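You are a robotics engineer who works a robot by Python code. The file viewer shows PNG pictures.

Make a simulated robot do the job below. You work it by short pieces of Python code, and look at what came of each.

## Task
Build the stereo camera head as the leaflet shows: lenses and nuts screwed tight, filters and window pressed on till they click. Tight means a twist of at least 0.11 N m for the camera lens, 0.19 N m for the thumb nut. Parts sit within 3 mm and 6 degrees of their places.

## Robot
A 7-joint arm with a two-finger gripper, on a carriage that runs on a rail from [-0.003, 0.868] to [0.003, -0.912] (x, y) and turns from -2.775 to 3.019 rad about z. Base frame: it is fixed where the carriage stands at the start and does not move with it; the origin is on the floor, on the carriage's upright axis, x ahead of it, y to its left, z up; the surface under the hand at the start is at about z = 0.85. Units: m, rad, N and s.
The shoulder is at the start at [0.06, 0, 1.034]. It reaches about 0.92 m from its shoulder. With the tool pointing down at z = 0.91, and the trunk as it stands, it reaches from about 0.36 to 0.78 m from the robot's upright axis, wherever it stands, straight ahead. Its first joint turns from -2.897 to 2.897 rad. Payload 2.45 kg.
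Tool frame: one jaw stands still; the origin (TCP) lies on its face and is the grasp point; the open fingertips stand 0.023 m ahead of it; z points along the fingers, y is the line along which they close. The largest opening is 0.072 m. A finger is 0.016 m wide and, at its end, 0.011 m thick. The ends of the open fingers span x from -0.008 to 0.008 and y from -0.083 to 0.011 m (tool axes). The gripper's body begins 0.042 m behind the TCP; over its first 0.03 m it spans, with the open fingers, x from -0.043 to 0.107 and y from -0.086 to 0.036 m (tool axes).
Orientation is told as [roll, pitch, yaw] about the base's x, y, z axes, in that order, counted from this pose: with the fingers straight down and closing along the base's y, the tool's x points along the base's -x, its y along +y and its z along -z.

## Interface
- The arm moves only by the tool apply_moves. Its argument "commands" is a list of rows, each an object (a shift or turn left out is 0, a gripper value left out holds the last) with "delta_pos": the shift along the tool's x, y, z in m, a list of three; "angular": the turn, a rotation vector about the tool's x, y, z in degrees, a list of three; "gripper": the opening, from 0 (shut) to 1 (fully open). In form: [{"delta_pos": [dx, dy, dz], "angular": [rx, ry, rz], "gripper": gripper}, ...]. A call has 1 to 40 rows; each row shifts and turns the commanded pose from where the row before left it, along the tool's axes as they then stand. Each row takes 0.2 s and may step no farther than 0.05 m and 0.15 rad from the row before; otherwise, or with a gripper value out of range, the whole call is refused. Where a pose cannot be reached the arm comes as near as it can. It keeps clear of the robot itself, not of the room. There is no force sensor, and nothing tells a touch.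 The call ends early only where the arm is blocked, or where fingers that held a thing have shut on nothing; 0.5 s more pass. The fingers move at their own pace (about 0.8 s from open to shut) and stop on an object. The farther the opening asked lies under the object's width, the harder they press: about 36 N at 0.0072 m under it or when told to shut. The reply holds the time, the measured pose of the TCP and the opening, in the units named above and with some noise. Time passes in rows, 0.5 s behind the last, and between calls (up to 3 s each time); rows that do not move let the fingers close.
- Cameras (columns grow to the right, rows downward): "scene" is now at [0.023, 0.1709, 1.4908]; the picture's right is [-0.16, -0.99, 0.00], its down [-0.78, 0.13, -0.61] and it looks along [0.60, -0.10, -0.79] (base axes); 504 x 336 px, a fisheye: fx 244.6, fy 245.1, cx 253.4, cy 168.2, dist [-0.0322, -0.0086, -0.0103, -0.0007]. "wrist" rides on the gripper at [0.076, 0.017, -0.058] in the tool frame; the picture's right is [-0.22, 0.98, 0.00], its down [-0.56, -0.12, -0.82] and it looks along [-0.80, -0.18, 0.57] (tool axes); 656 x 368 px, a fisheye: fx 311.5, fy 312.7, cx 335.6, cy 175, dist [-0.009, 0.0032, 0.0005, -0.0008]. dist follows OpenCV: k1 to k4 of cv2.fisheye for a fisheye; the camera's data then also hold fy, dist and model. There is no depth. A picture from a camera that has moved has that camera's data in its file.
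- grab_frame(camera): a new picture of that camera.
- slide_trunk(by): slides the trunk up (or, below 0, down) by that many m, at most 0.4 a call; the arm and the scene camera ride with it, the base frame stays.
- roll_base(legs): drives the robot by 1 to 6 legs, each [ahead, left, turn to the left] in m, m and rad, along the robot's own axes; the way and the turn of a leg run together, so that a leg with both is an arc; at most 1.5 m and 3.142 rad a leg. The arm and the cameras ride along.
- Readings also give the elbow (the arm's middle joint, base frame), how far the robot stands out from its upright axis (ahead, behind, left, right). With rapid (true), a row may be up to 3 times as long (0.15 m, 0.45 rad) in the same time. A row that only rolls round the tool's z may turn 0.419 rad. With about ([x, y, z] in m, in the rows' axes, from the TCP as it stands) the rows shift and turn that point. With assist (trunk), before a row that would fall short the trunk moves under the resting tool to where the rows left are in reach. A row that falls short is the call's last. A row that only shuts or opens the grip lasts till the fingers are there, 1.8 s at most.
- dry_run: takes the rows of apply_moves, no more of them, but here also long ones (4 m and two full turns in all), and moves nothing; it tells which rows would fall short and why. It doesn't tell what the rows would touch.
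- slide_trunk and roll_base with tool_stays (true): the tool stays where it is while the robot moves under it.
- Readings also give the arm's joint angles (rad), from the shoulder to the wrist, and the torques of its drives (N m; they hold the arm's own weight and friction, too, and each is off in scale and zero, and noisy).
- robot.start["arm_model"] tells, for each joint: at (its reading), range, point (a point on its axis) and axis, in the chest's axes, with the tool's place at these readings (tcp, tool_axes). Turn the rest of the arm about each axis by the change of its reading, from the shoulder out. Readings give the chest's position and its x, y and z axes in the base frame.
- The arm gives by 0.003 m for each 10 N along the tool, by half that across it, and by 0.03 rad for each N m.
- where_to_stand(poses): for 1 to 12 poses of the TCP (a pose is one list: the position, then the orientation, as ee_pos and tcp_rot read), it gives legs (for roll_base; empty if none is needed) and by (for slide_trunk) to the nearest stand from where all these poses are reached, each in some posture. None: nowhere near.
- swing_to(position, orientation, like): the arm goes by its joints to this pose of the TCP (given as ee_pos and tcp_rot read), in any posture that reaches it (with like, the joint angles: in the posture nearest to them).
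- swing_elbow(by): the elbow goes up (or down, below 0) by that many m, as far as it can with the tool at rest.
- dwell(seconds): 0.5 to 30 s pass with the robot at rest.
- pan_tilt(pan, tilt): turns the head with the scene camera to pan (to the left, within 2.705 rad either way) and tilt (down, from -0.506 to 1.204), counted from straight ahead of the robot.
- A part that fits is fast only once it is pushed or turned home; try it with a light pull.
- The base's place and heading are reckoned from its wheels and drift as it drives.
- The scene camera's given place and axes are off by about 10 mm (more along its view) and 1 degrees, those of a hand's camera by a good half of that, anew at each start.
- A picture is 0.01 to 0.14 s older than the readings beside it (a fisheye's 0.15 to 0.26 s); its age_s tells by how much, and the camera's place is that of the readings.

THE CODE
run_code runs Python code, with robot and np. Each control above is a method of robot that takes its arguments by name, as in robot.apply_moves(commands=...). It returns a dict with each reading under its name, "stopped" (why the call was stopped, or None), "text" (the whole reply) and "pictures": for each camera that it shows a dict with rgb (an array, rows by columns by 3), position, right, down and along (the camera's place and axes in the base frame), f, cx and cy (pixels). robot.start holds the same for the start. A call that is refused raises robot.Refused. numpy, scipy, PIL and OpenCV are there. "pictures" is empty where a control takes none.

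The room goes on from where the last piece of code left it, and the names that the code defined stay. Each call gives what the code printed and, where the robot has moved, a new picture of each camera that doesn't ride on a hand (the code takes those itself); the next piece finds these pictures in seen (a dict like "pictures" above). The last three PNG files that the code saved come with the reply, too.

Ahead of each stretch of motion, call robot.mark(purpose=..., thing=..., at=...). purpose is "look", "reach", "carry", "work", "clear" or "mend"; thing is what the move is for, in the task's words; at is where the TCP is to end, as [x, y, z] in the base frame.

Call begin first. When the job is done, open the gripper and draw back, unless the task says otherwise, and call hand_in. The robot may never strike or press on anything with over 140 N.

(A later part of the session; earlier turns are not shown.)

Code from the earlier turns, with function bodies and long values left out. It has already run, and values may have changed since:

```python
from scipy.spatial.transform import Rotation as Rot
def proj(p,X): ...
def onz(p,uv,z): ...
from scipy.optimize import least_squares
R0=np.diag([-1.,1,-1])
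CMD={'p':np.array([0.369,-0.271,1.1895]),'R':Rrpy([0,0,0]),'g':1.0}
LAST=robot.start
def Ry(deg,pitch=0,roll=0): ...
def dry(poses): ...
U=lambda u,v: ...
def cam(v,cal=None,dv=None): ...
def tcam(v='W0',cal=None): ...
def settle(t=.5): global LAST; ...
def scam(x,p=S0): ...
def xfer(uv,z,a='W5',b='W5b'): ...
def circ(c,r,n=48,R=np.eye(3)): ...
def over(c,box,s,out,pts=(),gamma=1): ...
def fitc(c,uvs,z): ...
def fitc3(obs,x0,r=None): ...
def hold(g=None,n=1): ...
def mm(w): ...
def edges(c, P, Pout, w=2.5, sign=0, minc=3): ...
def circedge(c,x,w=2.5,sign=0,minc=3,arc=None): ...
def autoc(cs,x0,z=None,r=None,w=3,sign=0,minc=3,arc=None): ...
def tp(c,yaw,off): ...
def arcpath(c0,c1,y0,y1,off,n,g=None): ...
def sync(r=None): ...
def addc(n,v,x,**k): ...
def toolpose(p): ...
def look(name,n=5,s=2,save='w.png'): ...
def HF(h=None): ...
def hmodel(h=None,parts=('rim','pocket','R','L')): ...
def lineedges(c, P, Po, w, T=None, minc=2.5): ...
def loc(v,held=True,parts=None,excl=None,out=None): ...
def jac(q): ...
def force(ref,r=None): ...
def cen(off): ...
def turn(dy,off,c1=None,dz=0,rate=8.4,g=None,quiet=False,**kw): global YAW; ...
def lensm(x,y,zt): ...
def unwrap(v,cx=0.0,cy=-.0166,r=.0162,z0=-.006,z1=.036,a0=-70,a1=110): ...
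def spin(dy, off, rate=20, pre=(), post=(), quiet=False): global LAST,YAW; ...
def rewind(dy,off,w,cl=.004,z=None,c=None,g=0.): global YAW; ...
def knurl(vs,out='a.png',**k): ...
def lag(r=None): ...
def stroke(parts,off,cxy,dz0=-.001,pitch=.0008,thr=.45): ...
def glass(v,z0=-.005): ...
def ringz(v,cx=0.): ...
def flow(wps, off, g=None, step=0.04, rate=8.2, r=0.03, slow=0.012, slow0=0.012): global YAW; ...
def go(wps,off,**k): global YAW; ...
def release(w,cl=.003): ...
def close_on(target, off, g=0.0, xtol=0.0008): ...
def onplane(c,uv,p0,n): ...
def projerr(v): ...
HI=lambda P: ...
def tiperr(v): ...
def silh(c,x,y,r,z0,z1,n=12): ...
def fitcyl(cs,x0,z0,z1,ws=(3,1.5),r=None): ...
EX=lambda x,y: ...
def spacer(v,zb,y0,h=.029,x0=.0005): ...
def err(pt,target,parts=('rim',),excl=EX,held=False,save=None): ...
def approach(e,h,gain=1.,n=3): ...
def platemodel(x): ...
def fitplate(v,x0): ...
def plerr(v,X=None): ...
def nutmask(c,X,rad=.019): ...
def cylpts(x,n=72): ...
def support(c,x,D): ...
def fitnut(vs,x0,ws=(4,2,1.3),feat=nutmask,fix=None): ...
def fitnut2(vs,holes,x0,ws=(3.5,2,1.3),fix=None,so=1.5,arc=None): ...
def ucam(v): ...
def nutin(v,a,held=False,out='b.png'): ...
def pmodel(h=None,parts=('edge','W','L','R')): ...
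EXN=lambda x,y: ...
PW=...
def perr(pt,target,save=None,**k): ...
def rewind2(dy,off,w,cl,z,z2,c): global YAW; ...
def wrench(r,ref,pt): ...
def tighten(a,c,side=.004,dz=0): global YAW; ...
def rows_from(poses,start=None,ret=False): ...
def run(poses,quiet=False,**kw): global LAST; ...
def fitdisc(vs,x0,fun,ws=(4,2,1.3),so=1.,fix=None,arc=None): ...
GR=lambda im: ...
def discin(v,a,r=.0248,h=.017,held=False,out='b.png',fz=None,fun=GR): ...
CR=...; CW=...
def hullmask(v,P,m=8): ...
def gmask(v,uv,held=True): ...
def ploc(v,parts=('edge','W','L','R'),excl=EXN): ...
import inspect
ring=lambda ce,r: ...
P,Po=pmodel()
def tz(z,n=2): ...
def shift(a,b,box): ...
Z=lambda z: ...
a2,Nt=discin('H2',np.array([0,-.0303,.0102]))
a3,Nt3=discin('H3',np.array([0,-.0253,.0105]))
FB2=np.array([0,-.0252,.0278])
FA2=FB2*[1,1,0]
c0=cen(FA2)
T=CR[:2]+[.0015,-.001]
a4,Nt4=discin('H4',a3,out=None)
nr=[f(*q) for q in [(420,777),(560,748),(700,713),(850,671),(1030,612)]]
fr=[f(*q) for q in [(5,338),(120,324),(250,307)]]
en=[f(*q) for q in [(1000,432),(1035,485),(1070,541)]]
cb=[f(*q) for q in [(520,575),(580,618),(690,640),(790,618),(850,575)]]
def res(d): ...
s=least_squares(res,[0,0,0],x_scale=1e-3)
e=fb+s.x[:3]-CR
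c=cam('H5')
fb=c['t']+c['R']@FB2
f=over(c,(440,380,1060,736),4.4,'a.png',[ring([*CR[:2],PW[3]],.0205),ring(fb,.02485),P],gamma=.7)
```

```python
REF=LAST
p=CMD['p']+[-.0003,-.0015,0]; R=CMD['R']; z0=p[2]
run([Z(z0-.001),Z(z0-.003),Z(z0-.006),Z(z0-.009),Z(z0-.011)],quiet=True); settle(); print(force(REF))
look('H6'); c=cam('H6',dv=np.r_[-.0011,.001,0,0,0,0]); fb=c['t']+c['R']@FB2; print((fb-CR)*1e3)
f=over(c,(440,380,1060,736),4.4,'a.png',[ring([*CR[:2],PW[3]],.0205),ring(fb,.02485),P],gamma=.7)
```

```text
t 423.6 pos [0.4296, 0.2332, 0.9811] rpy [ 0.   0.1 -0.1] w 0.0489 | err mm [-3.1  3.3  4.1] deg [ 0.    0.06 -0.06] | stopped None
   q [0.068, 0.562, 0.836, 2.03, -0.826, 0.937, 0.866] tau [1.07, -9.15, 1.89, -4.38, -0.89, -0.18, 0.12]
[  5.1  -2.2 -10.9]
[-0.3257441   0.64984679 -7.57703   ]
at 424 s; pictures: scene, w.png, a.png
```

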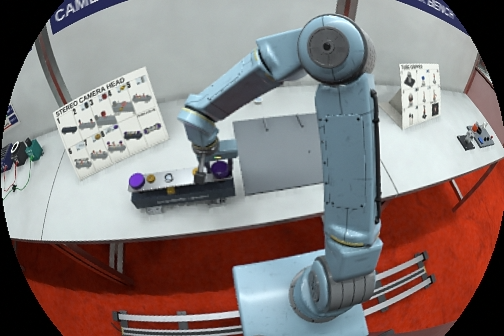

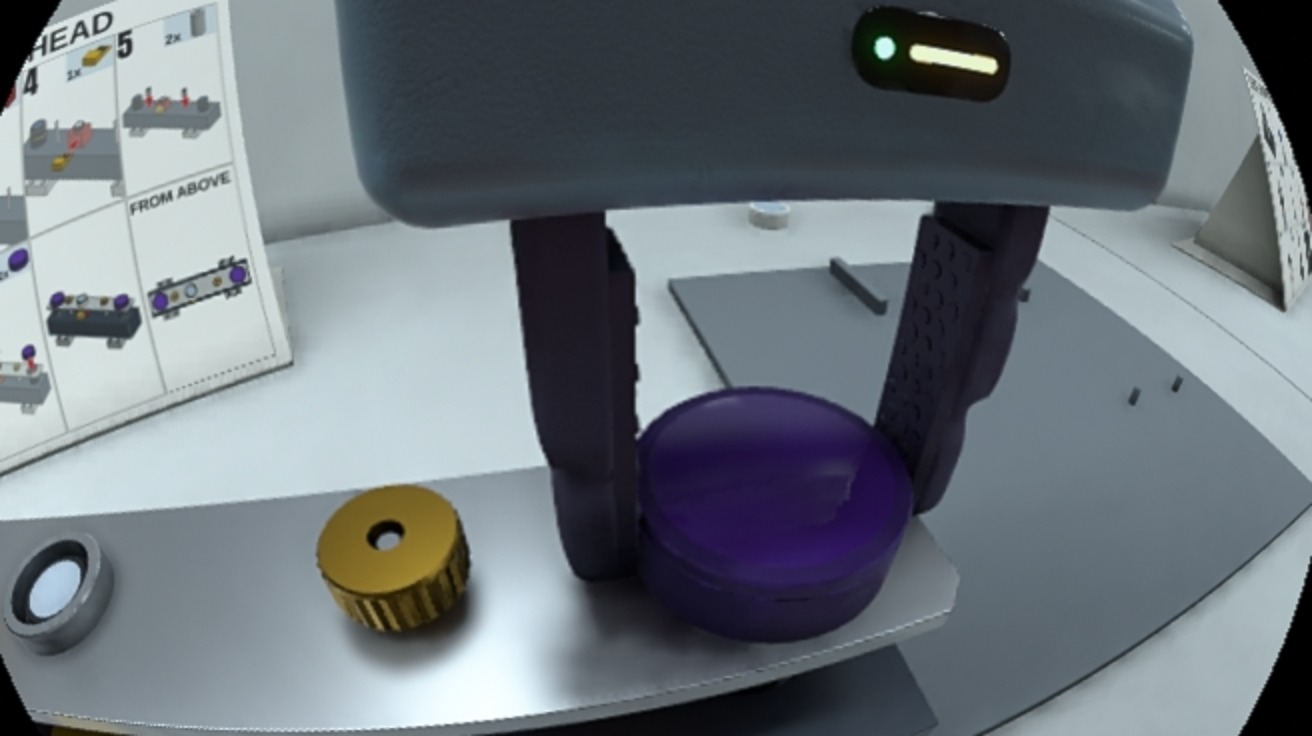

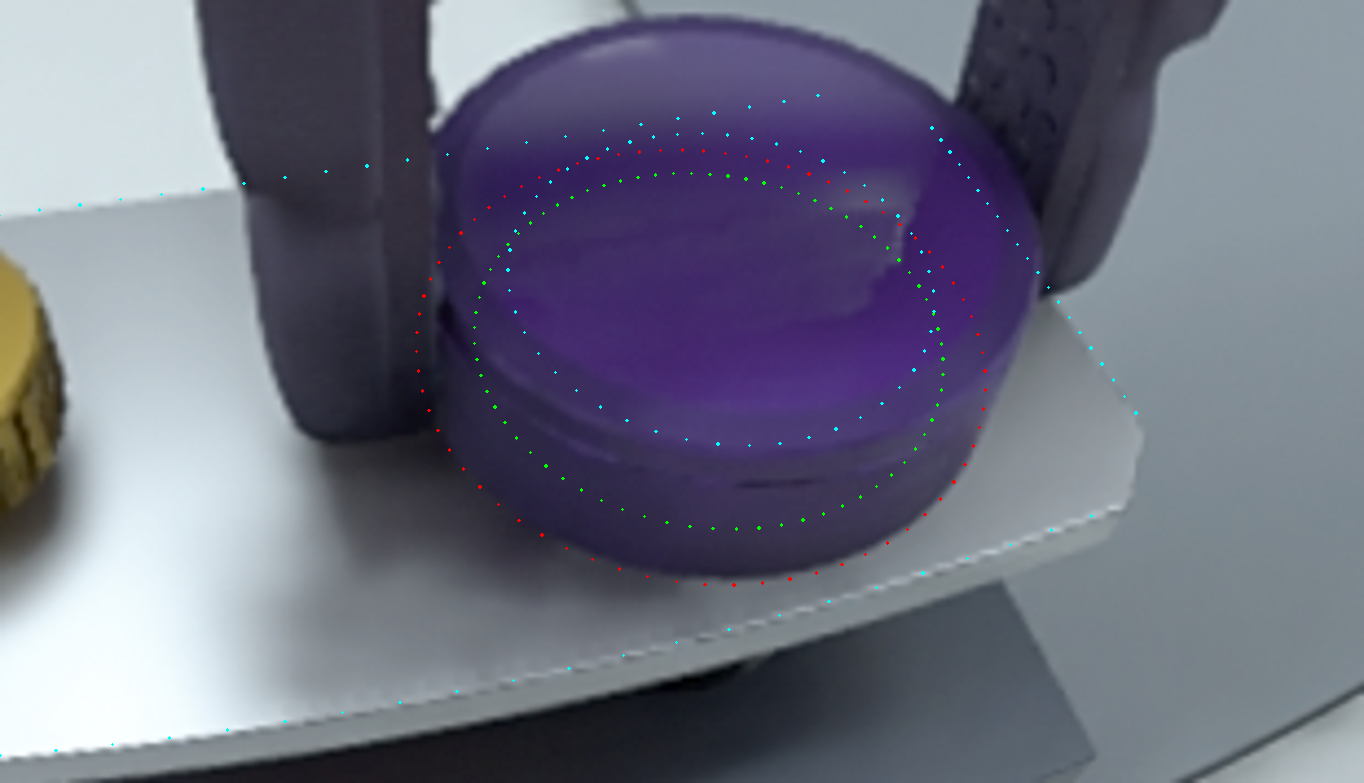

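```python
robot.mark(purpose='work',thing='press the second filter on till it clicks',at=[0.4296,0.2332,0.980])
tz(z0-.0145,2)
look('H7',save=None); BN=(310,480,480,640); print('nut',shift('H6','H7',BN),'filter',shift('H6','H7',(680,400,880,620)))
```

```text
cmd 0.9735 ee [0.4296, 0.2332, 0.9811] [ 0.   0.  -0.1] w 0.0489 F [  6.6  -2.1 -18.7]
nut [-0.09 -0.18] filter [-0.02 -0.  ]
at 424 s; pictures: scene
```

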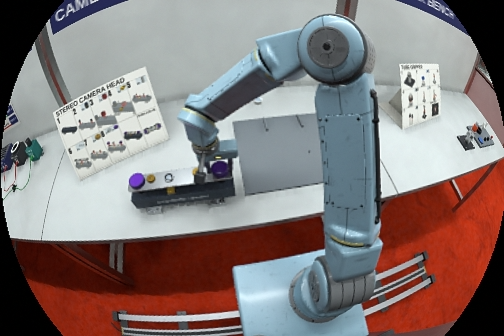

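```python
robot.mark(purpose='work',thing='light pull on the second filter to check it',at=[0.4296,0.2332,0.982])
p=p+[-.001,.0005,0]
run([Z(.976),Z(.978),Z(.9795)],quiet=True); print(LAST['ee_pos'],force(REF))
F=force(REF)[2]
if F<2:
    dz=min((3.-F)/2.2,3.5)*1e-3; run([Z(.9795+dz/2),Z(.9795+dz)],quiet=True); print(CMD['p'],LAST['ee_pos'],force(REF))
look('H8'); print('nut',shift('H6','H8',BN),'filter',shift('H6','H8',(680,400,880,620)))
```

```text
[0.4296, 0.2332, 0.9811] [ 3.4  0.3 -2.4]
[0.43167847 0.23043944 0.98194   ] [0.4296, 0.2332, 0.9811] [ 2.6 -0.5  2.1]
nut [-0.05 -0.01] filter [-0.01 -0.02]
at 426 s; pictures: scene, w.png
```

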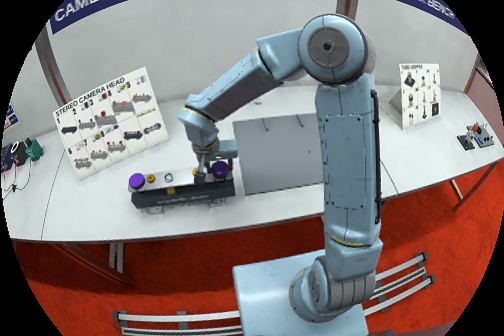

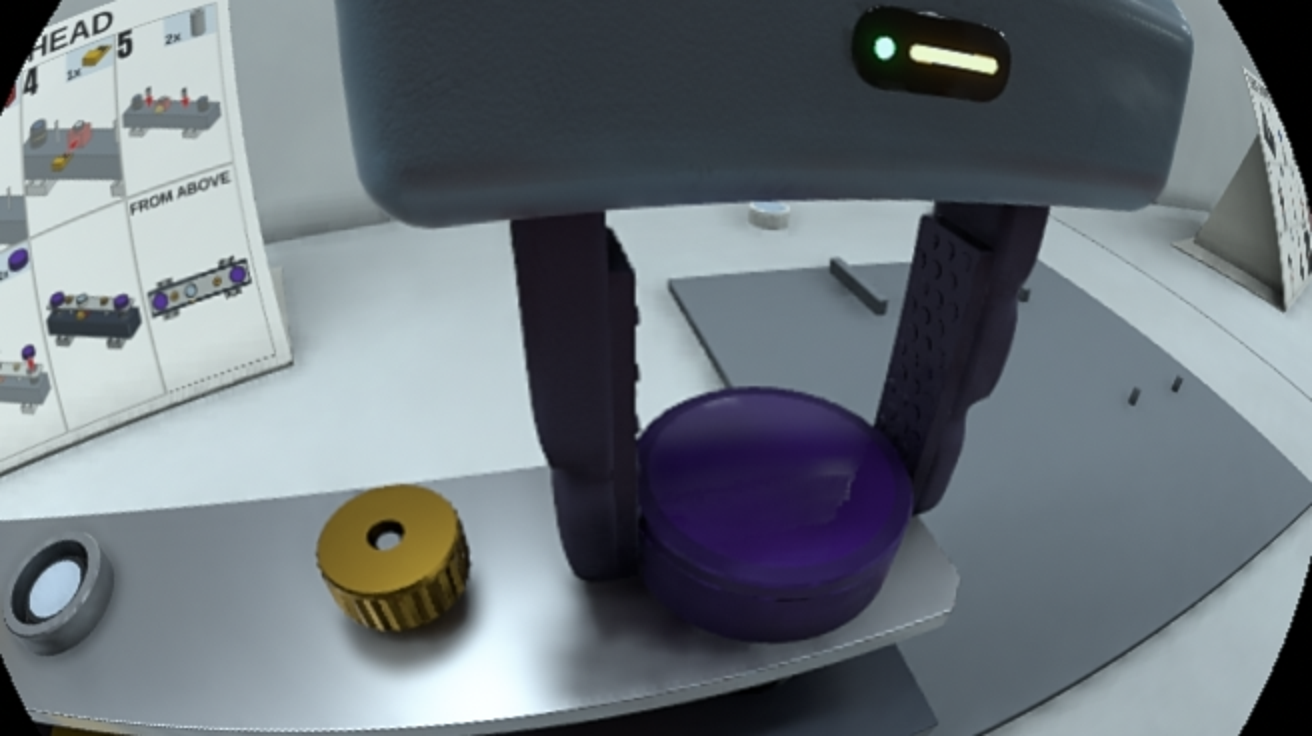

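```python
run([Z(.983)],quiet=True); print(CMD['p'],LAST['ee_pos'],force(REF))
look('H9',save=None); print('nut',shift('H6','H9',BN),'filter',shift('H6','H9',(680,400,880,620)))
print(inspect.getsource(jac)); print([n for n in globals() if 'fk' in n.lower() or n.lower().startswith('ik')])
for j in robot.start['arm_model']['joints'] if 'joints' in robot.start['arm_model'] else [robot.start['arm_model']]: print(j)
```

```text
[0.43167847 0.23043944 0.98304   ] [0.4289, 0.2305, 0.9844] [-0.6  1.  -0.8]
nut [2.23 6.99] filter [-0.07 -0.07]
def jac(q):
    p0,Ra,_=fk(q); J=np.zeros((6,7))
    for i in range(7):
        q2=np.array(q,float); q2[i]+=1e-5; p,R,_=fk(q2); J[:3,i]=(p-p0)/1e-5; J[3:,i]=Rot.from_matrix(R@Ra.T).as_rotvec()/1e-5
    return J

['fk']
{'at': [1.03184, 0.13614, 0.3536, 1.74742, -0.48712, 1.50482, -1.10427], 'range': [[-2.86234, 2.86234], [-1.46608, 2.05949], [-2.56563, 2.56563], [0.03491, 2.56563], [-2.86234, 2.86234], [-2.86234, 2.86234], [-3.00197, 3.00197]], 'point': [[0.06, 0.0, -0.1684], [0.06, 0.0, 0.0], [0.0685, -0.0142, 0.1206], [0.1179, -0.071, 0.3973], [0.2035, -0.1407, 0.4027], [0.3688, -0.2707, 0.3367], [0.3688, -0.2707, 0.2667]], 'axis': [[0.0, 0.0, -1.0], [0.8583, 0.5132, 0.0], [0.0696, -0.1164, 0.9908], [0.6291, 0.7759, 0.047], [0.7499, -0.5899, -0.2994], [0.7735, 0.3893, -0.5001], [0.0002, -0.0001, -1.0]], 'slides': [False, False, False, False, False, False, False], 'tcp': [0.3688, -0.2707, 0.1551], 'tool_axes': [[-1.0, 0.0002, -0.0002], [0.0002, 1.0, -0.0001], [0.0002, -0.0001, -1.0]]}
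at 426 s; pictures: scene
```

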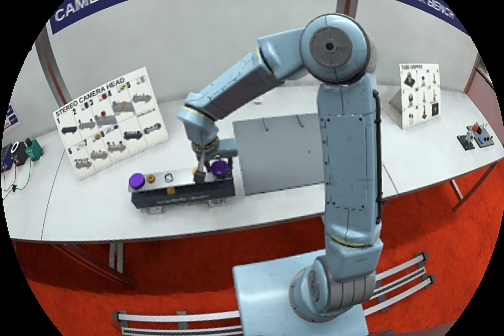

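```python
robot.mark(purpose='work',thing='lift the second filter clear and press it home again',at=[0.4296,0.2332,0.980])
p=np.array([.4315,.2313,0])
run([Z(z) for z in(.990,.997,.997,.991,.986,.9825,.980)],quiet=True); settle(); print(force(REF))
look('H10'); print('nut',shift('H6','H10',BN),'filter',shift('H6','H10',(680,400,880,620)))
```

```text
t 428.4 pos [0.4295, 0.2338, 0.9823] rpy [-0.1  0.1  0.1] w 0.0489 | err mm [-2.   2.5  2.3] deg [-0.06  0.06  0.06] | stopped None
   q [0.073, 0.562, 0.85, 2.032, -0.836, 0.942, 0.873] tau [-0.28, -10.86, 5.29, -4.56, 0.13, -0.02, 0.14]
[-0.7  1.3 -4. ]
nut [1.9  0.63] filter [-0.03 -0.05]
at 428 s; pictures: scene, w.png
```

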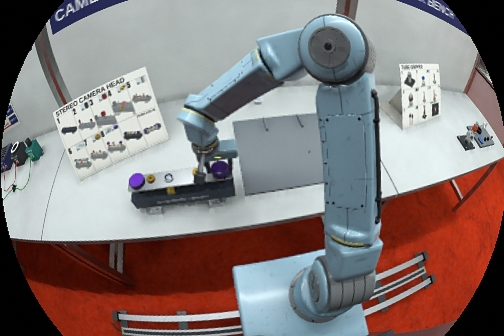

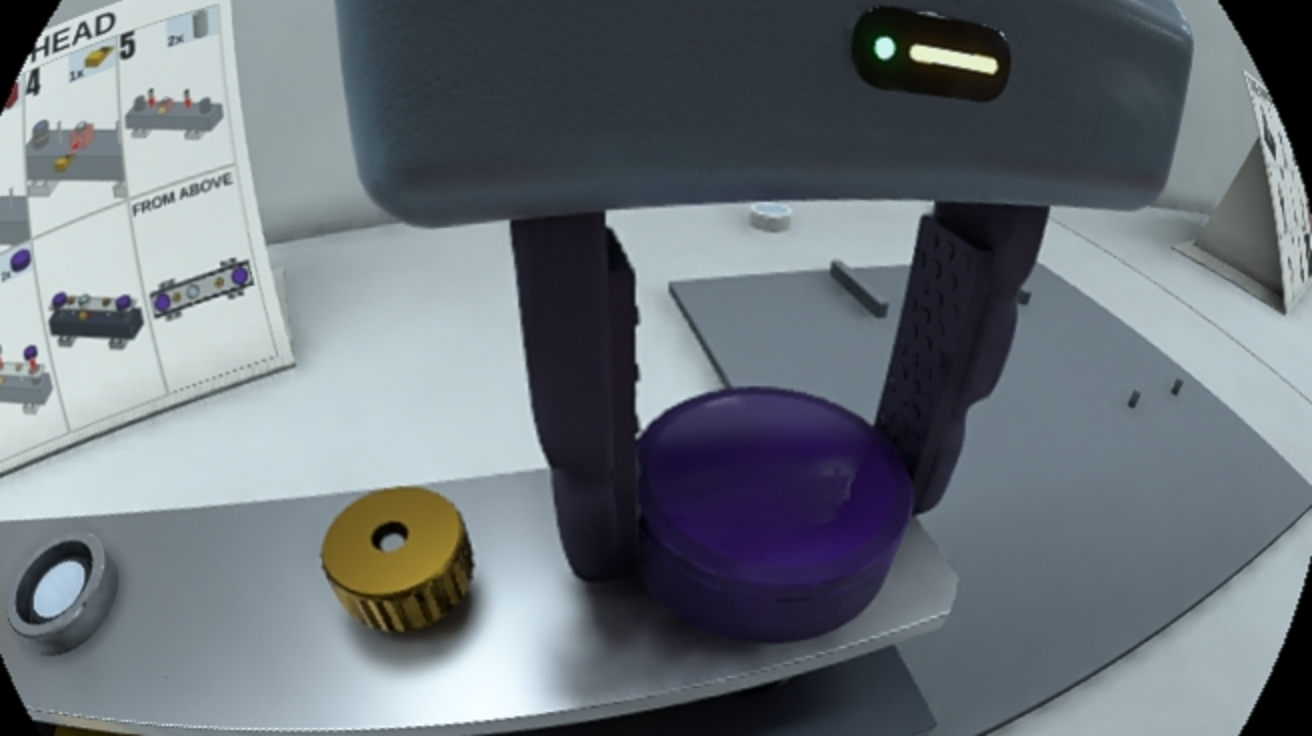

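```python
tz(.9745,2)
look('H11',save=None); print('nut',shift('H6','H11',BN),'filter',shift('H6','H11',(680,400,880,620)))
robot.mark(purpose='work',thing='light pull on the second filter to check it',at=[0.4296,0.2332,0.9815])
run([Z(.9775),Z(.980),Z(.9814)],quiet=True); print(LAST['ee_pos'],force(REF))
look('H12'); print('nut',shift('H6','H12',BN),'filter',shift('H6','H12',(680,400,880,620)))
```

```text
cmd 0.9745 ee [0.4297, 0.232, 0.9818] [-0.2 -0.1  0.1] w 0.0489 F [ -0.2   1.6 -14.1]
nut [1.81 0.18] filter [-0.01 -0.03]
[0.4298, 0.2319, 0.9819] [-1.1  1.6  0.6]
nut [-0.19 -0.78] filter [ 0.03 -0.  ]
at 430 s; pictures: scene, w.png
```

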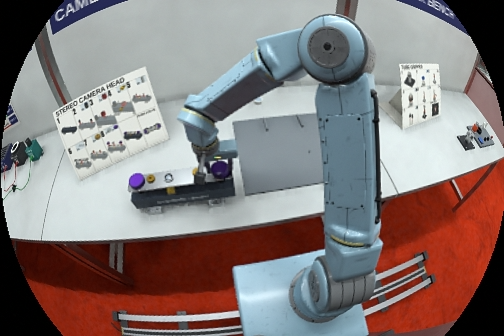

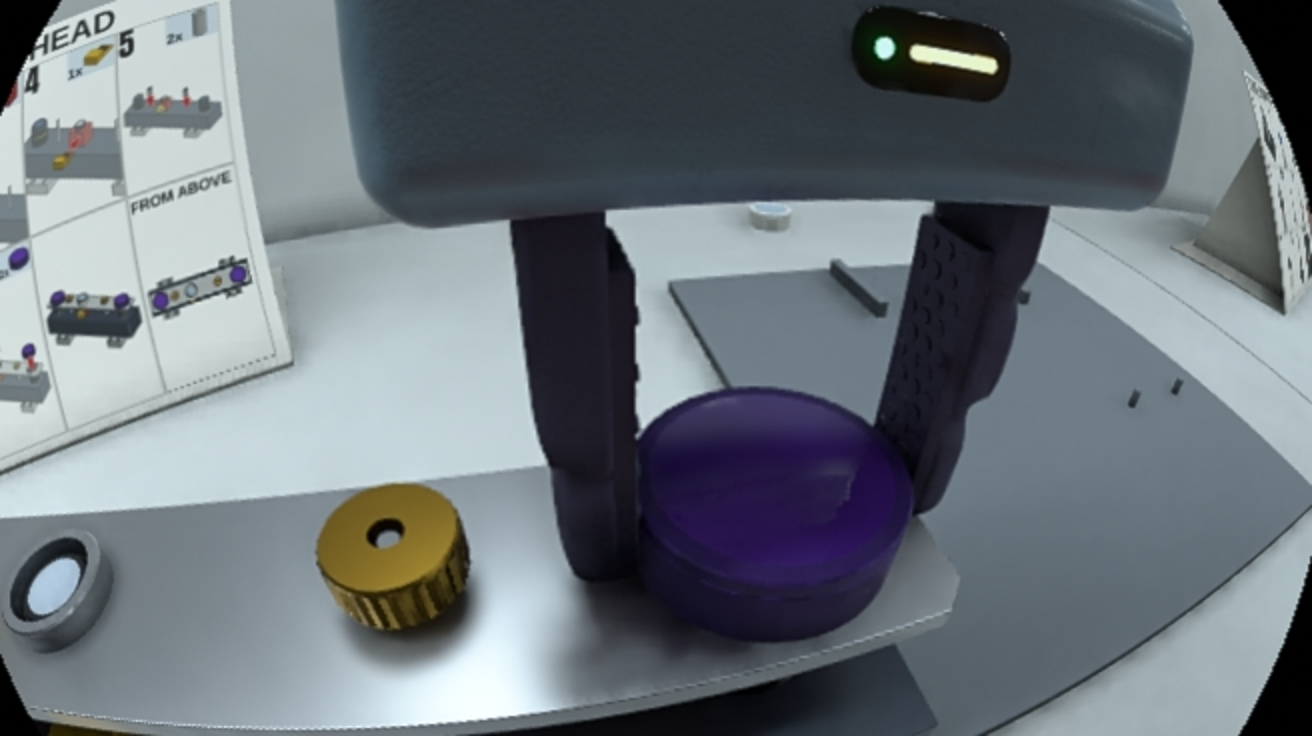

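```python
def relpose(a,b,feats,pt):
    ca=cam(a); X=[];Y=[]
    for box,z in feats:
        cu,cv=(box[0]+box[2])/2,(box[1]+box[3])/2; s_=shift(a,b,box)
        X.append(onz(ca,U(cu,cv),z)); Y.append(U(cu+2*s_[0],cv+2*s_[1]))
    X=np.array(X);Y=np.array(Y)
    s=least_squares(lambda d:(proj(cam(a,dv=d),X)-Y).ravel(),np.zeros(6),x_scale=1e-3,loss='soft_l1',f_scale=.15)
    cb_=cam(a,dv=s.x); d=(cb_['t']+cb_['R']@pt)-(ca['t']+ca['R']@pt)
    print(a,b,'part moved mm',(d*1e3).round(2),'rot deg',np.degrees(s.x[3:]).round(2),'res',abs(s.fun).max().round(2))
FE=[((350,505,420,570),.968),((44,550,110,640),.958),((910,560,980,630),.953),((1110,365,1200,415),.86),((820,250,900,320),.865),((650,265,700,310),.856),((260,335,310,380),.852),((744,206,800,236),.86)]
for v in('H7','H8','H9','H10','H11','H12'): relpose('H6',v,FE,FB2)
```

```text
H6 H7 part moved mm [ 0.02  0.02 -0.02] rot deg [-0.07 -0.03 -0.  ] res 0.12
H6 H8 part moved mm [ 0.02 -0.01 -0.03] rot deg [-0.  0. -0.] res 0.05
H6 H9 part moved mm [ 0.09 -0.16  3.7 ] rot deg [-0.   -0.18  0.  ] res 0.18
H6 H10 part moved mm [-0.37  0.29  1.19] rot deg [-0.11 -0.13  0.13] res 0.1
H6 H11 part moved mm [-0.43  0.28  1.17] rot deg [-0.24 -0.13  0.12] res 0.23
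H6 H12 part moved mm [ 0.04  0.02 -0.07] rot deg [-0.21 -0.16  0.09] res 0.09
at 430 s; pictures: none, as the robot has not moved
```

```python
robot.mark(purpose='clear',thing='second filter',at=[0.43,0.237,1.03])
R=CMD['R']; p1=np.r_[p[:2],.980]
run([(p1,R,None),(p1,R,mm(58)),(p1+R@[0,.004,0],R,None)],quiet=True); settle()
look('H13')
print(Ry(0,-25)[:,2])
WN=np.array([.8567,.0172,.866])
for v,uv in(('H4',(769,228)),('H6',(769,208))): print(onz(cam(v),U(*uv),.866))
```

```text
t 431.3 pos [0.4292, 0.2357, 0.9815] rpy [-0.1 -0.1  0.1] w 0.0576 | err mm [-2.3  0.4  1.5] deg [-0.06 -0.06  0.06] | stopped None
   q [0.061, 0.564, 0.843, 2.026, -0.836, 0.941, 0.88] tau [0.43, -11.73, 5.48, -4.58, -0.16, 0.07, 0.17]
[ 0.42261826  0.         -0.90630779]
[0.84995832 0.02073453 0.866     ]
[0.84701064 0.02314986 0.866     ]
at 431 s; pictures: scene, w.png
```

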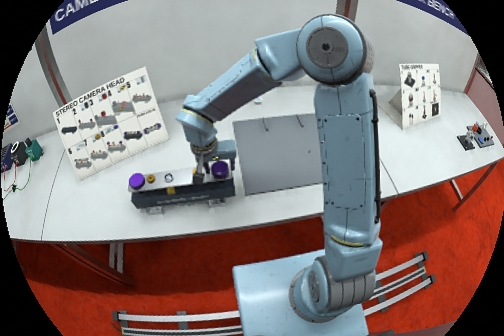

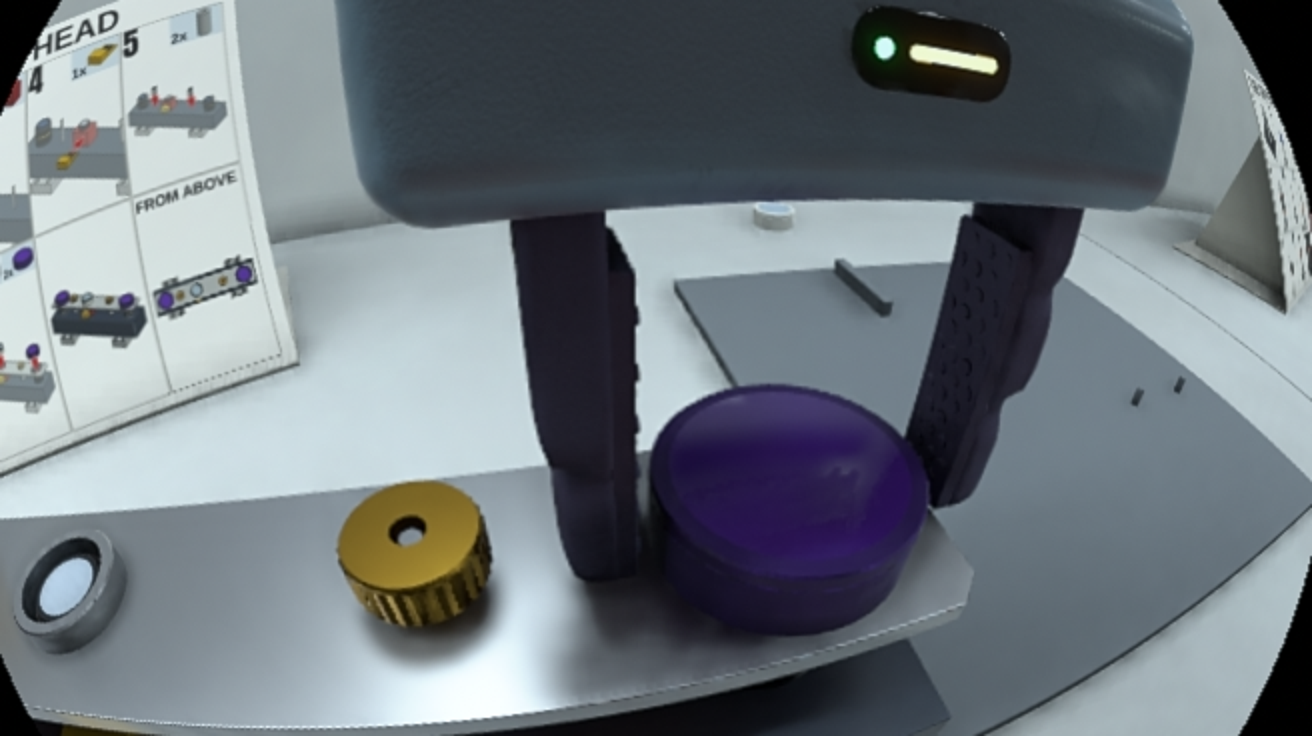

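```python
def flow2(wps,g=None,step=.045,rate=7.5,r=.03,slow=.012,slow0=.012,start=None):
    # wps: (tcp xyz, yaw, pitch)
    e=Rot.from_matrix(CMD['R']@R0.T).as_euler('xyz',degrees=True)
    W=np.array([[*CMD['p'],e[2],e[1]]]+[[*c,y,t] for c,y,t in wps],float); D=[W[0]]
    for i in range(1,len(W)):
        if i<len(W)-1:
            a=W[i-1]-W[i]; b=W[i+1]-W[i]; A_=W[i]+a*min(.5,r/max(np.linalg.norm(a[:3]),1e-6)); B_=W[i]+b*min(.5,r/max(np.linalg.norm(b[:3]),1e-6))
            D+=list(np.linspace(D[-1],A_,40)[1:]); D+=[(1-t)**2*A_+2*t*(1-t)*W[i]+t*t*B_ for t in np.linspace(0,1,30)[1:]]
        else: D+=list(np.linspace(D[-1],W[i],40)[1:])
    D=np.array(D); ds=np.linalg.norm(np.diff(D[:,:3],axis=0),axis=1); s=np.cumsum(ds)
    v=np.minimum(step,np.minimum(slow0+.6*s,slow+.5*(s[-1]-s)))
    T=np.r_[0,np.cumsum(np.maximum(ds/v,np.linalg.norm(np.diff(D[:,3:],axis=0),axis=1)/rate)+1e-9)]; n=int(np.ceil(T[-1]))
    Q=np.stack([np.interp(np.linspace(0,T[-1],n+1)[1:],T,D[:,k]) for k in range(5)],1)
    return [(q[:3],Ry(q[3],q[4]),g) for q in Q]
print(R0, Rot.from_matrix(Ry(-10,-25)@R0.T).as_euler('xyz',degrees=True))
p=CMD['p'].copy()
for th in(22,25,28,31,34):
    G=np.array([.854,.043,.877])
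    P_=flow2([([p[0],p[1],1.045],0,0),(G+[-.03,0,.07],0,-th),(G,0,-th)])
    print(th,len(P_),end=' '); dry(P_)
```

```text
[[-1.  0.  0.]
 [ 0.  1.  0.]
 [ 0.  0. -1.]] [ 1.59027734e-15 -2.50000000e+01 -1.00000000e+01]
22 15 every row is in reach
25 15 every row is in reach
28 15 every row is in reach
31 15 every row is in reach
34 15 every row is in reach
at 431 s; pictures: scene
```

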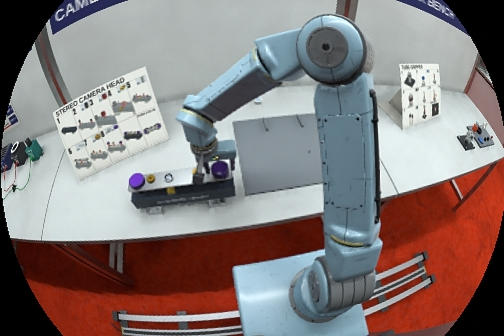

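```python
TH=25; G=np.array([.849,.043,.8772])
P_=flow2([([p[0],p[1],1.045],0,0),(G+[-.05,0,.09],0,-TH),(G+[-.012,0,.036],0,-TH)],slow=.01)
P_=[(a,b,None if i<3 else mm(50)) for i,(a,b,_) in enumerate(P_)]
robot.mark(purpose='reach',thing='window',at=list(G))
run(P_,quiet=True); settle()
look('K1')
```

```text
t 435.2 pos [0.8354, 0.044, 0.9147] rpy [ -0.1 -25.   -0.1] w 0.0497 | err mm [-1.6  1.   1.5] deg [-0.05  0.02 -0.14] | stopped None
   q [0.141, 1.21, 0.625, 0.808, -1.052, 0.998, 0.14] tau [0.8, -20.99, 5.4, -6.39, -0.4, -0.63, 0.08]
at 435 s; pictures: scene, w.png
```

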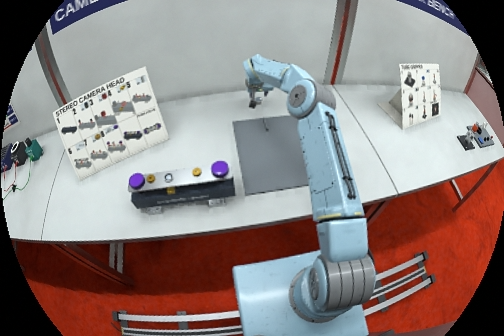

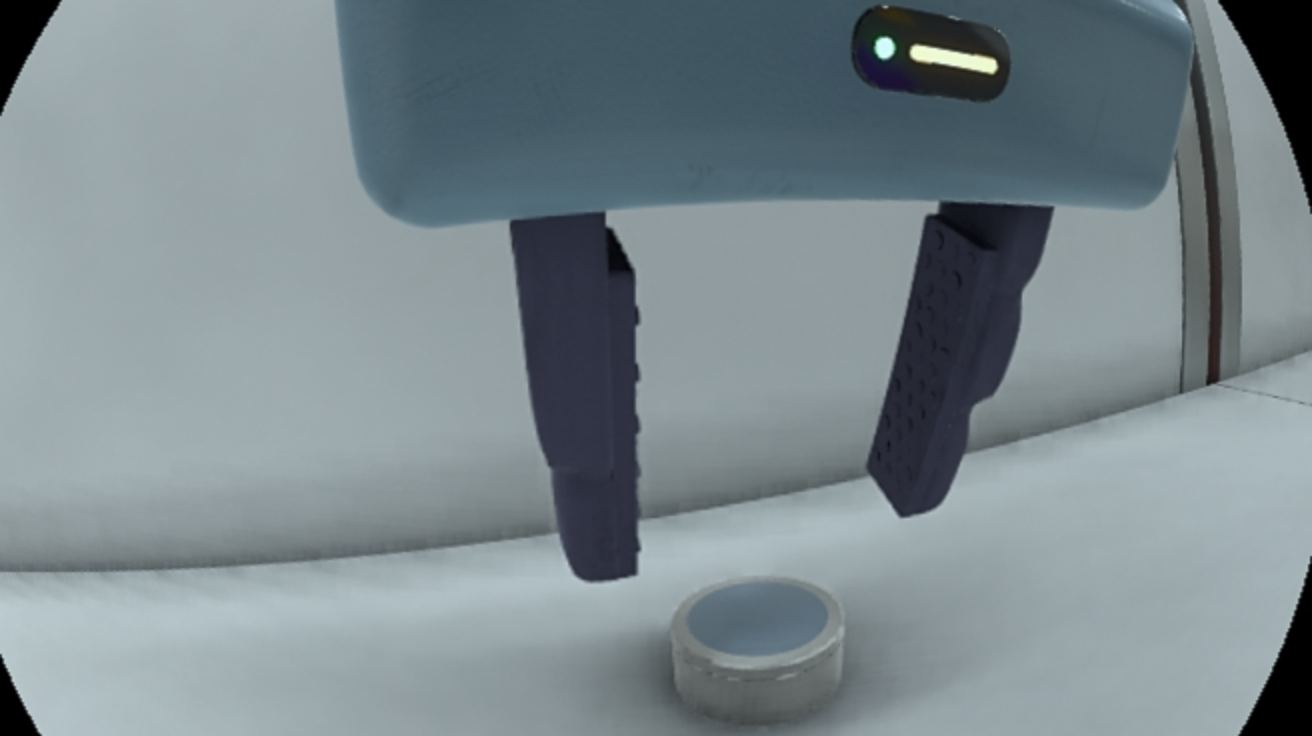

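```python
c=cam('K1'); q=onz(c,U(758,616),.8665); print(q)
f=over(c,(650,560,870,736),10,'a.png',[ring(q,.0188),ring(q-[0,0,.017],.0188)],gamma=1)
```

```text
[0.85425538 0.01810738 0.8665    ]
at 435 s; pictures: a.png
```

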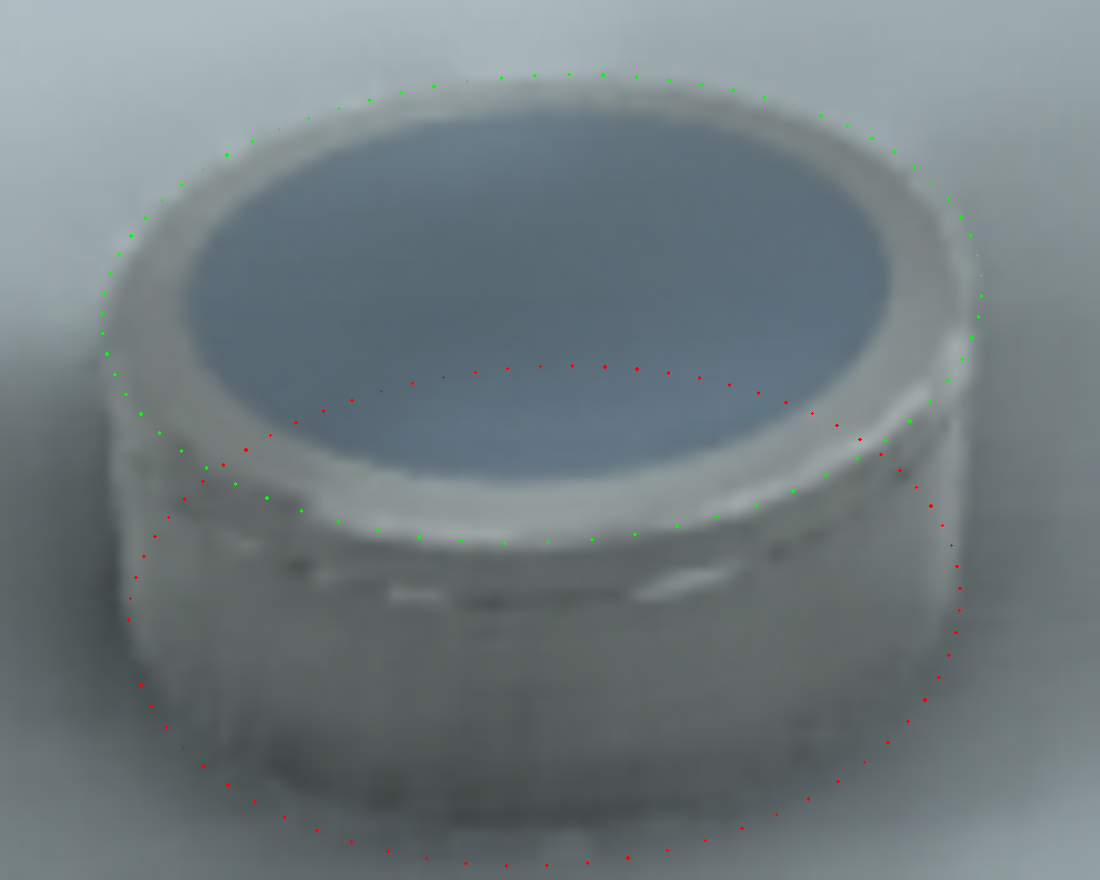

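```python
uc=ucam('H2'); t2=R0@a2; xg=autoc([uc],[*t2,.0211],z=t2[2],w=2); print(t2,xg)
RG=xg[3]-.006
xw=autoc([c],[*q,.0151],z=.8665,w=2)
xw2=autoc([c],[*q,RG],r=RG,w=2)
print(c['t'],CMD['p'])
```

```text
circle [-8.000e-05 -3.100e-02 -1.087e-02  2.141e-02] n [60] mad mm 0.052
[ 0.00030549 -0.03122817 -0.01086626] [-7.66869360e-05 -3.10032386e-02 -1.08662557e-02  2.14067075e-02]
circle [0.85468 0.01814 0.8665  0.01514] n [60] mad mm 0.063
circle [0.8566  0.01742 0.86521 0.01541] n [60] mad mm 0.064
[0.83589922 0.04485809 0.91446893] [0.83698507 0.04303944 0.91324403]
at 435 s; pictures: none, as the robot has not moved
```

```python
REF=LAST
G=np.array([.8511,.0408,.8765]); p=CMD['p'].copy(); R=CMD['R']
run([(p+(G-p)*[s_,min(1,2*s_),s_],R,None) for s_ in(.25,.55,.82,1)],quiet=True); settle(); print(force(REF))
look('K2'); c2=cam('K2')
xw=autoc([c2],[.856,.0176,.8656,.0153],r=RG,w=5)
xw2=autoc([c,c2],xw,w=3); print(c2['t'])
```

```text
t 437.0 pos [0.8499, 0.0439, 0.8791] rpy [ -0.1 -25.   -0.1] w 0.0497 | err mm [-1.2  3.1  2.6] deg [-0.05  0.02 -0.14] | stopped None
   q [0.11, 1.311, 0.616, 0.674, -1.044, 1.007, 0.084] tau [0.61, -21.84, 4.88, -5.88, -0.4, -0.63, 0.11]
[-0.6 -0.1  0.3]
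circle [0.85375 0.01654 0.8662  0.01541] n [34] mad mm 0.186
circle [0.85601 0.01607 0.8649  0.01687] n [54, 37] mad mm 0.229
[0.84974913 0.04435261 0.87872264]
at 437 s; pictures: scene, w.png
```

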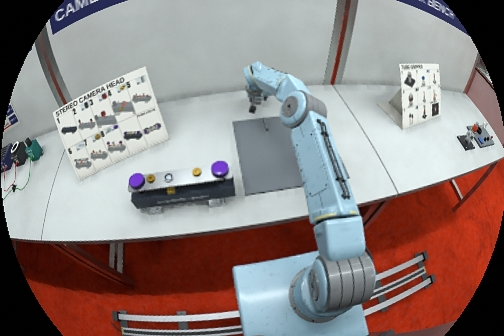

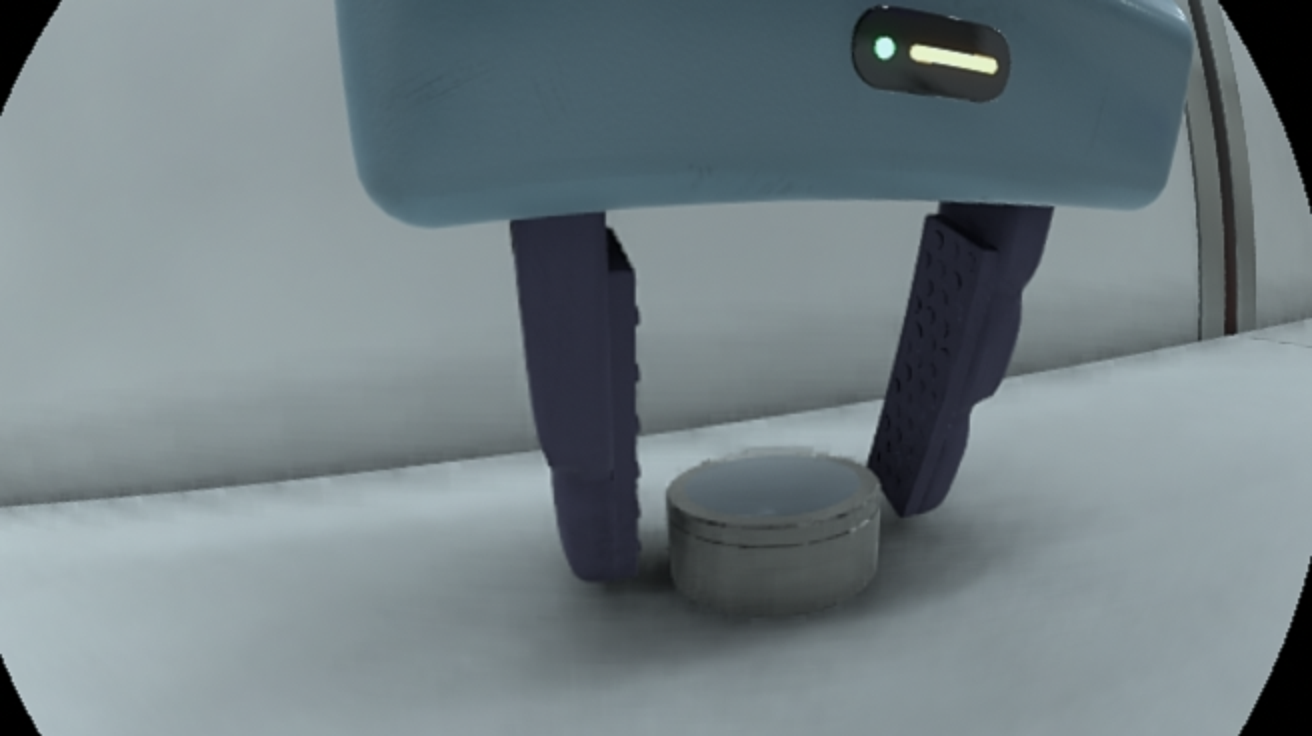

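```python
q=np.array([.856,.0176,.8656])
tips=np.array([[sx*.008,y,.023] for sx in(-1,1) for y in(0,-.0497)])@c2['R'].T+c2['t']
f=over(c2,(600,420,940,640),8,'a.png',[ring(q,.0153),ring(q-[0,0,.015],.0189),ring(q,.0189),tips],gamma=.9)
```

```text
at 437 s; pictures: a.png
```

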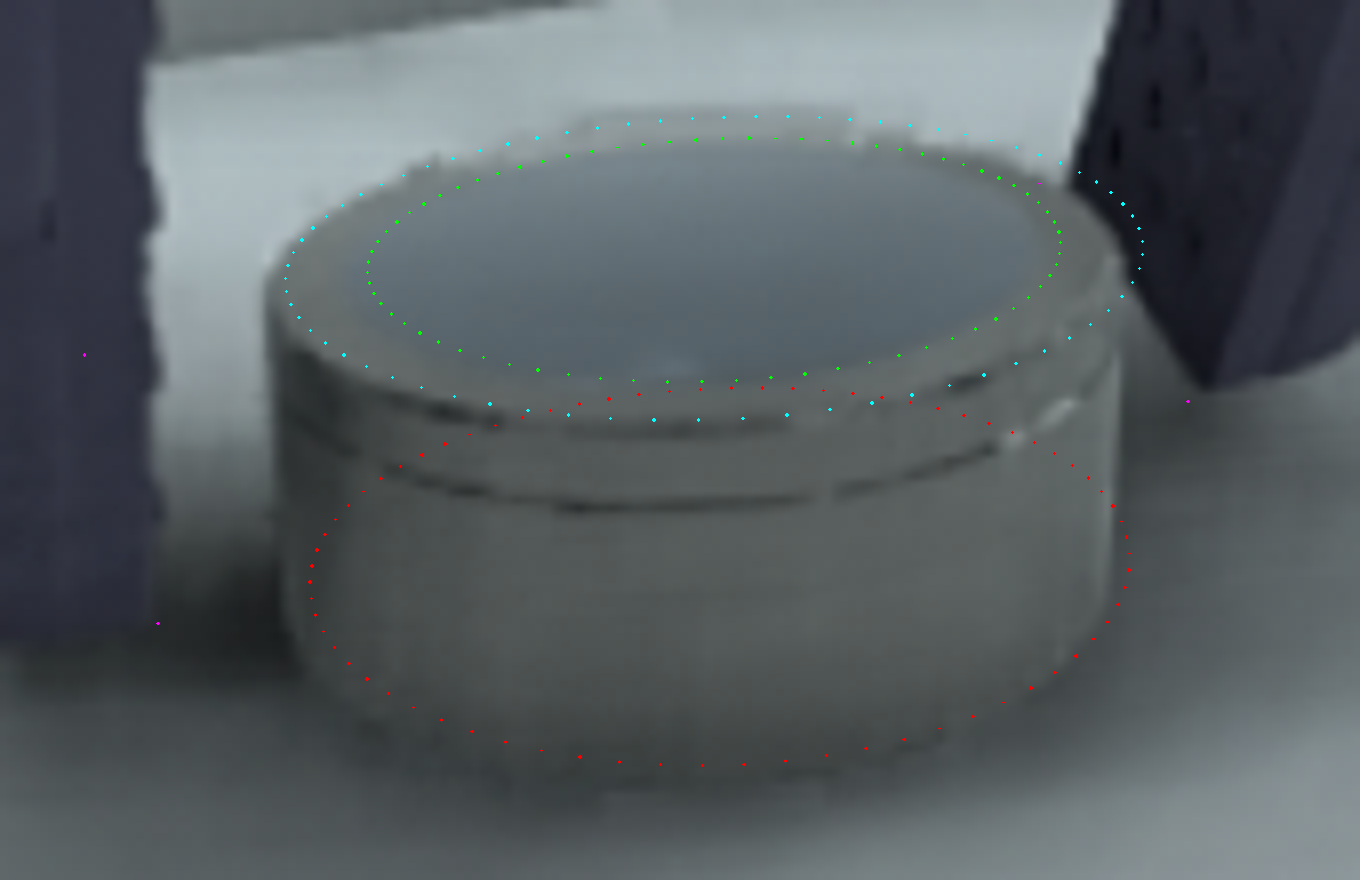

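```python
p=CMD['p'].copy(); R=CMD['R']
p1=p+[.0005,-.0055,-.0012]
run([(p1,R,None),(p1,R,0.)],quiet=True); settle(); print(force(REF))
look('K3'); c3=cam('K3'); print(c3['t'])
q=np.array([.8562,c3['t'][1]-LAST['grip_width']/2-.0008,.8653])
f=over(c3,(600,420,940,640),8,'a.png',[ring(q,.0153),ring(q-[0,0,.015],.0189),ring(q,.0189)],gamma=.9)
```

```text
t 438.3 pos [0.8492, 0.0366, 0.878] rpy [  0.1 -25.   -0.1] w 0.0366 | err mm [-2.4  1.3  2.7] deg [ 0.05  0.02 -0.09] | stopped None
   q [0.119, 1.316, 0.616, 0.668, -1.038, 1.005, 0.072] tau [0.39, -21.84, 4.94, -5.91, -0.37, -0.56, 0.13]
[-1.1  0.   0.5]
[0.8504701  0.03747942 0.87783061]
at 438 s; pictures: scene, w.png, a.png
```

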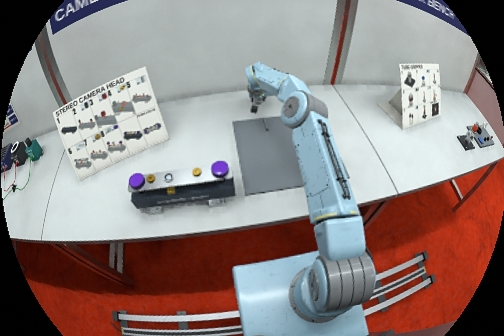

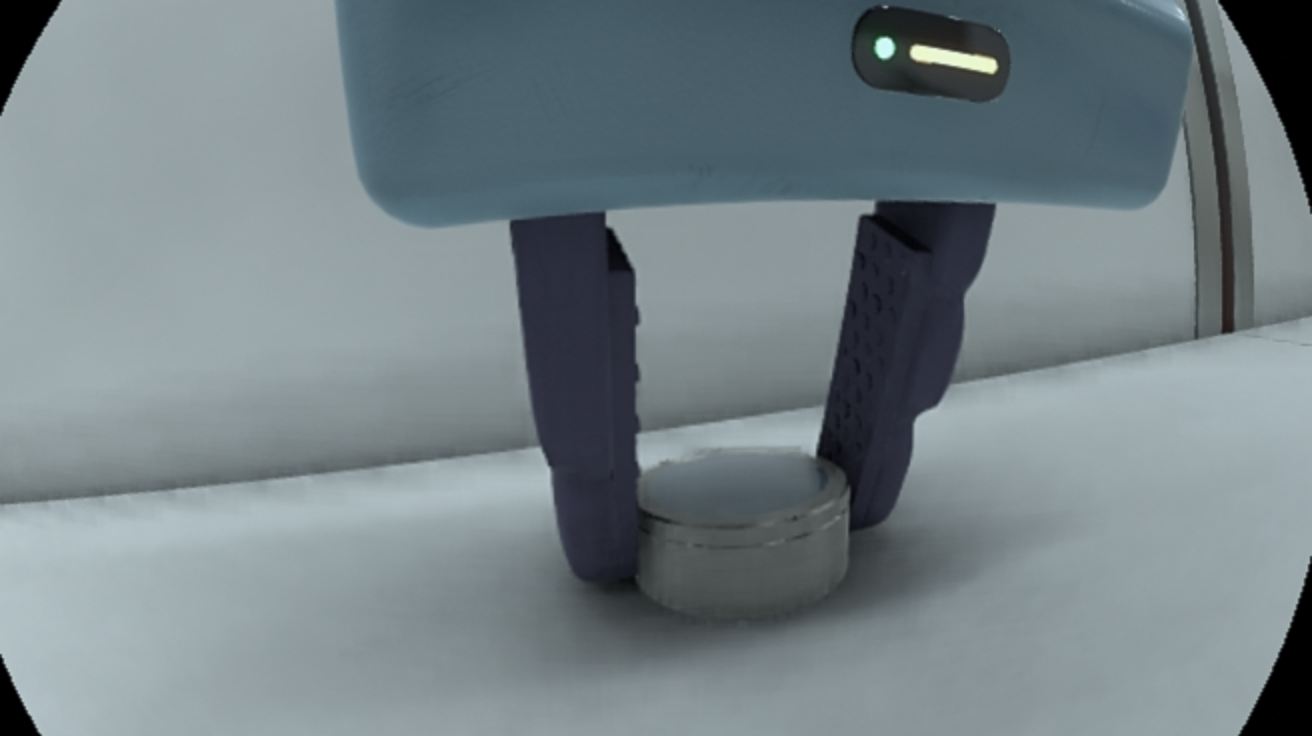

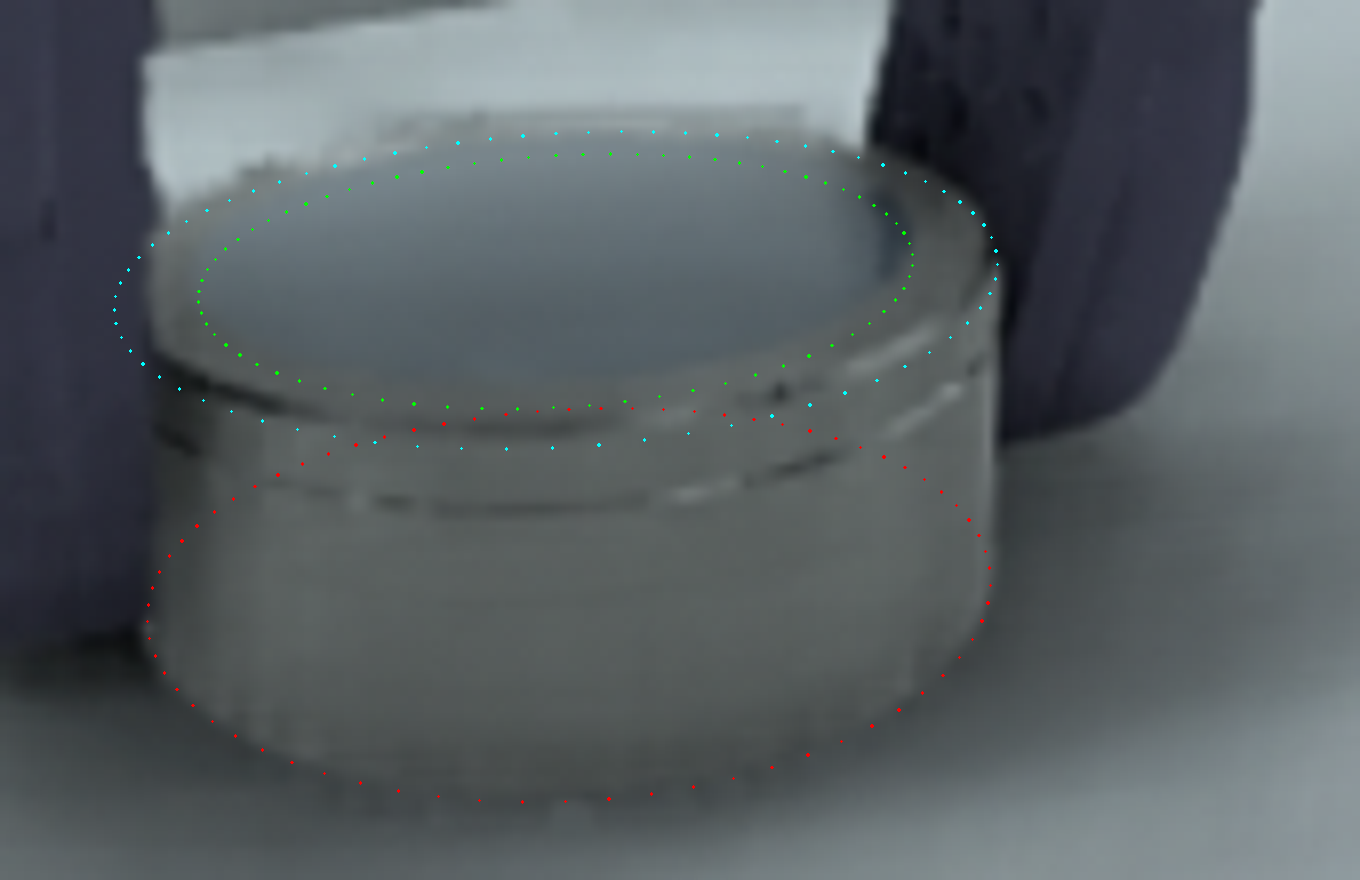

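```python
T=CW[:2]+[-.0068+.0025,.0191-.002]; p=CMD['p'].copy()
P_=flow2([([p[0]-.005,p[1],.94],0,-TH),([.62,.23,1.045],0,-TH),([*T,1.045],0,-TH),([*T,.997],0,-TH)],slow=.008)
dry(P_)
robot.mark(purpose='carry',thing='window onto the middle collar',at=[.4219,.3772,.981])
run(P_,quiet=True); settle()
look('K4')
```

```text
every row is in reach
t 442.8 pos [0.423, 0.3776, 0.9986] rpy [  0.1 -25.   -0.1] w 0.0366 | err mm [-1.4  2.4  1.6] deg [ 0.05  0.02 -0.09] | stopped None
   q [-0.461, 0.569, 0.634, 1.899, -1.302, 0.942, 1.506] tau [0.37, -13.4, 4.21, -5.6, -0.46, 0.04, 0.02]
at 443 s; pictures: scene, w.png
```

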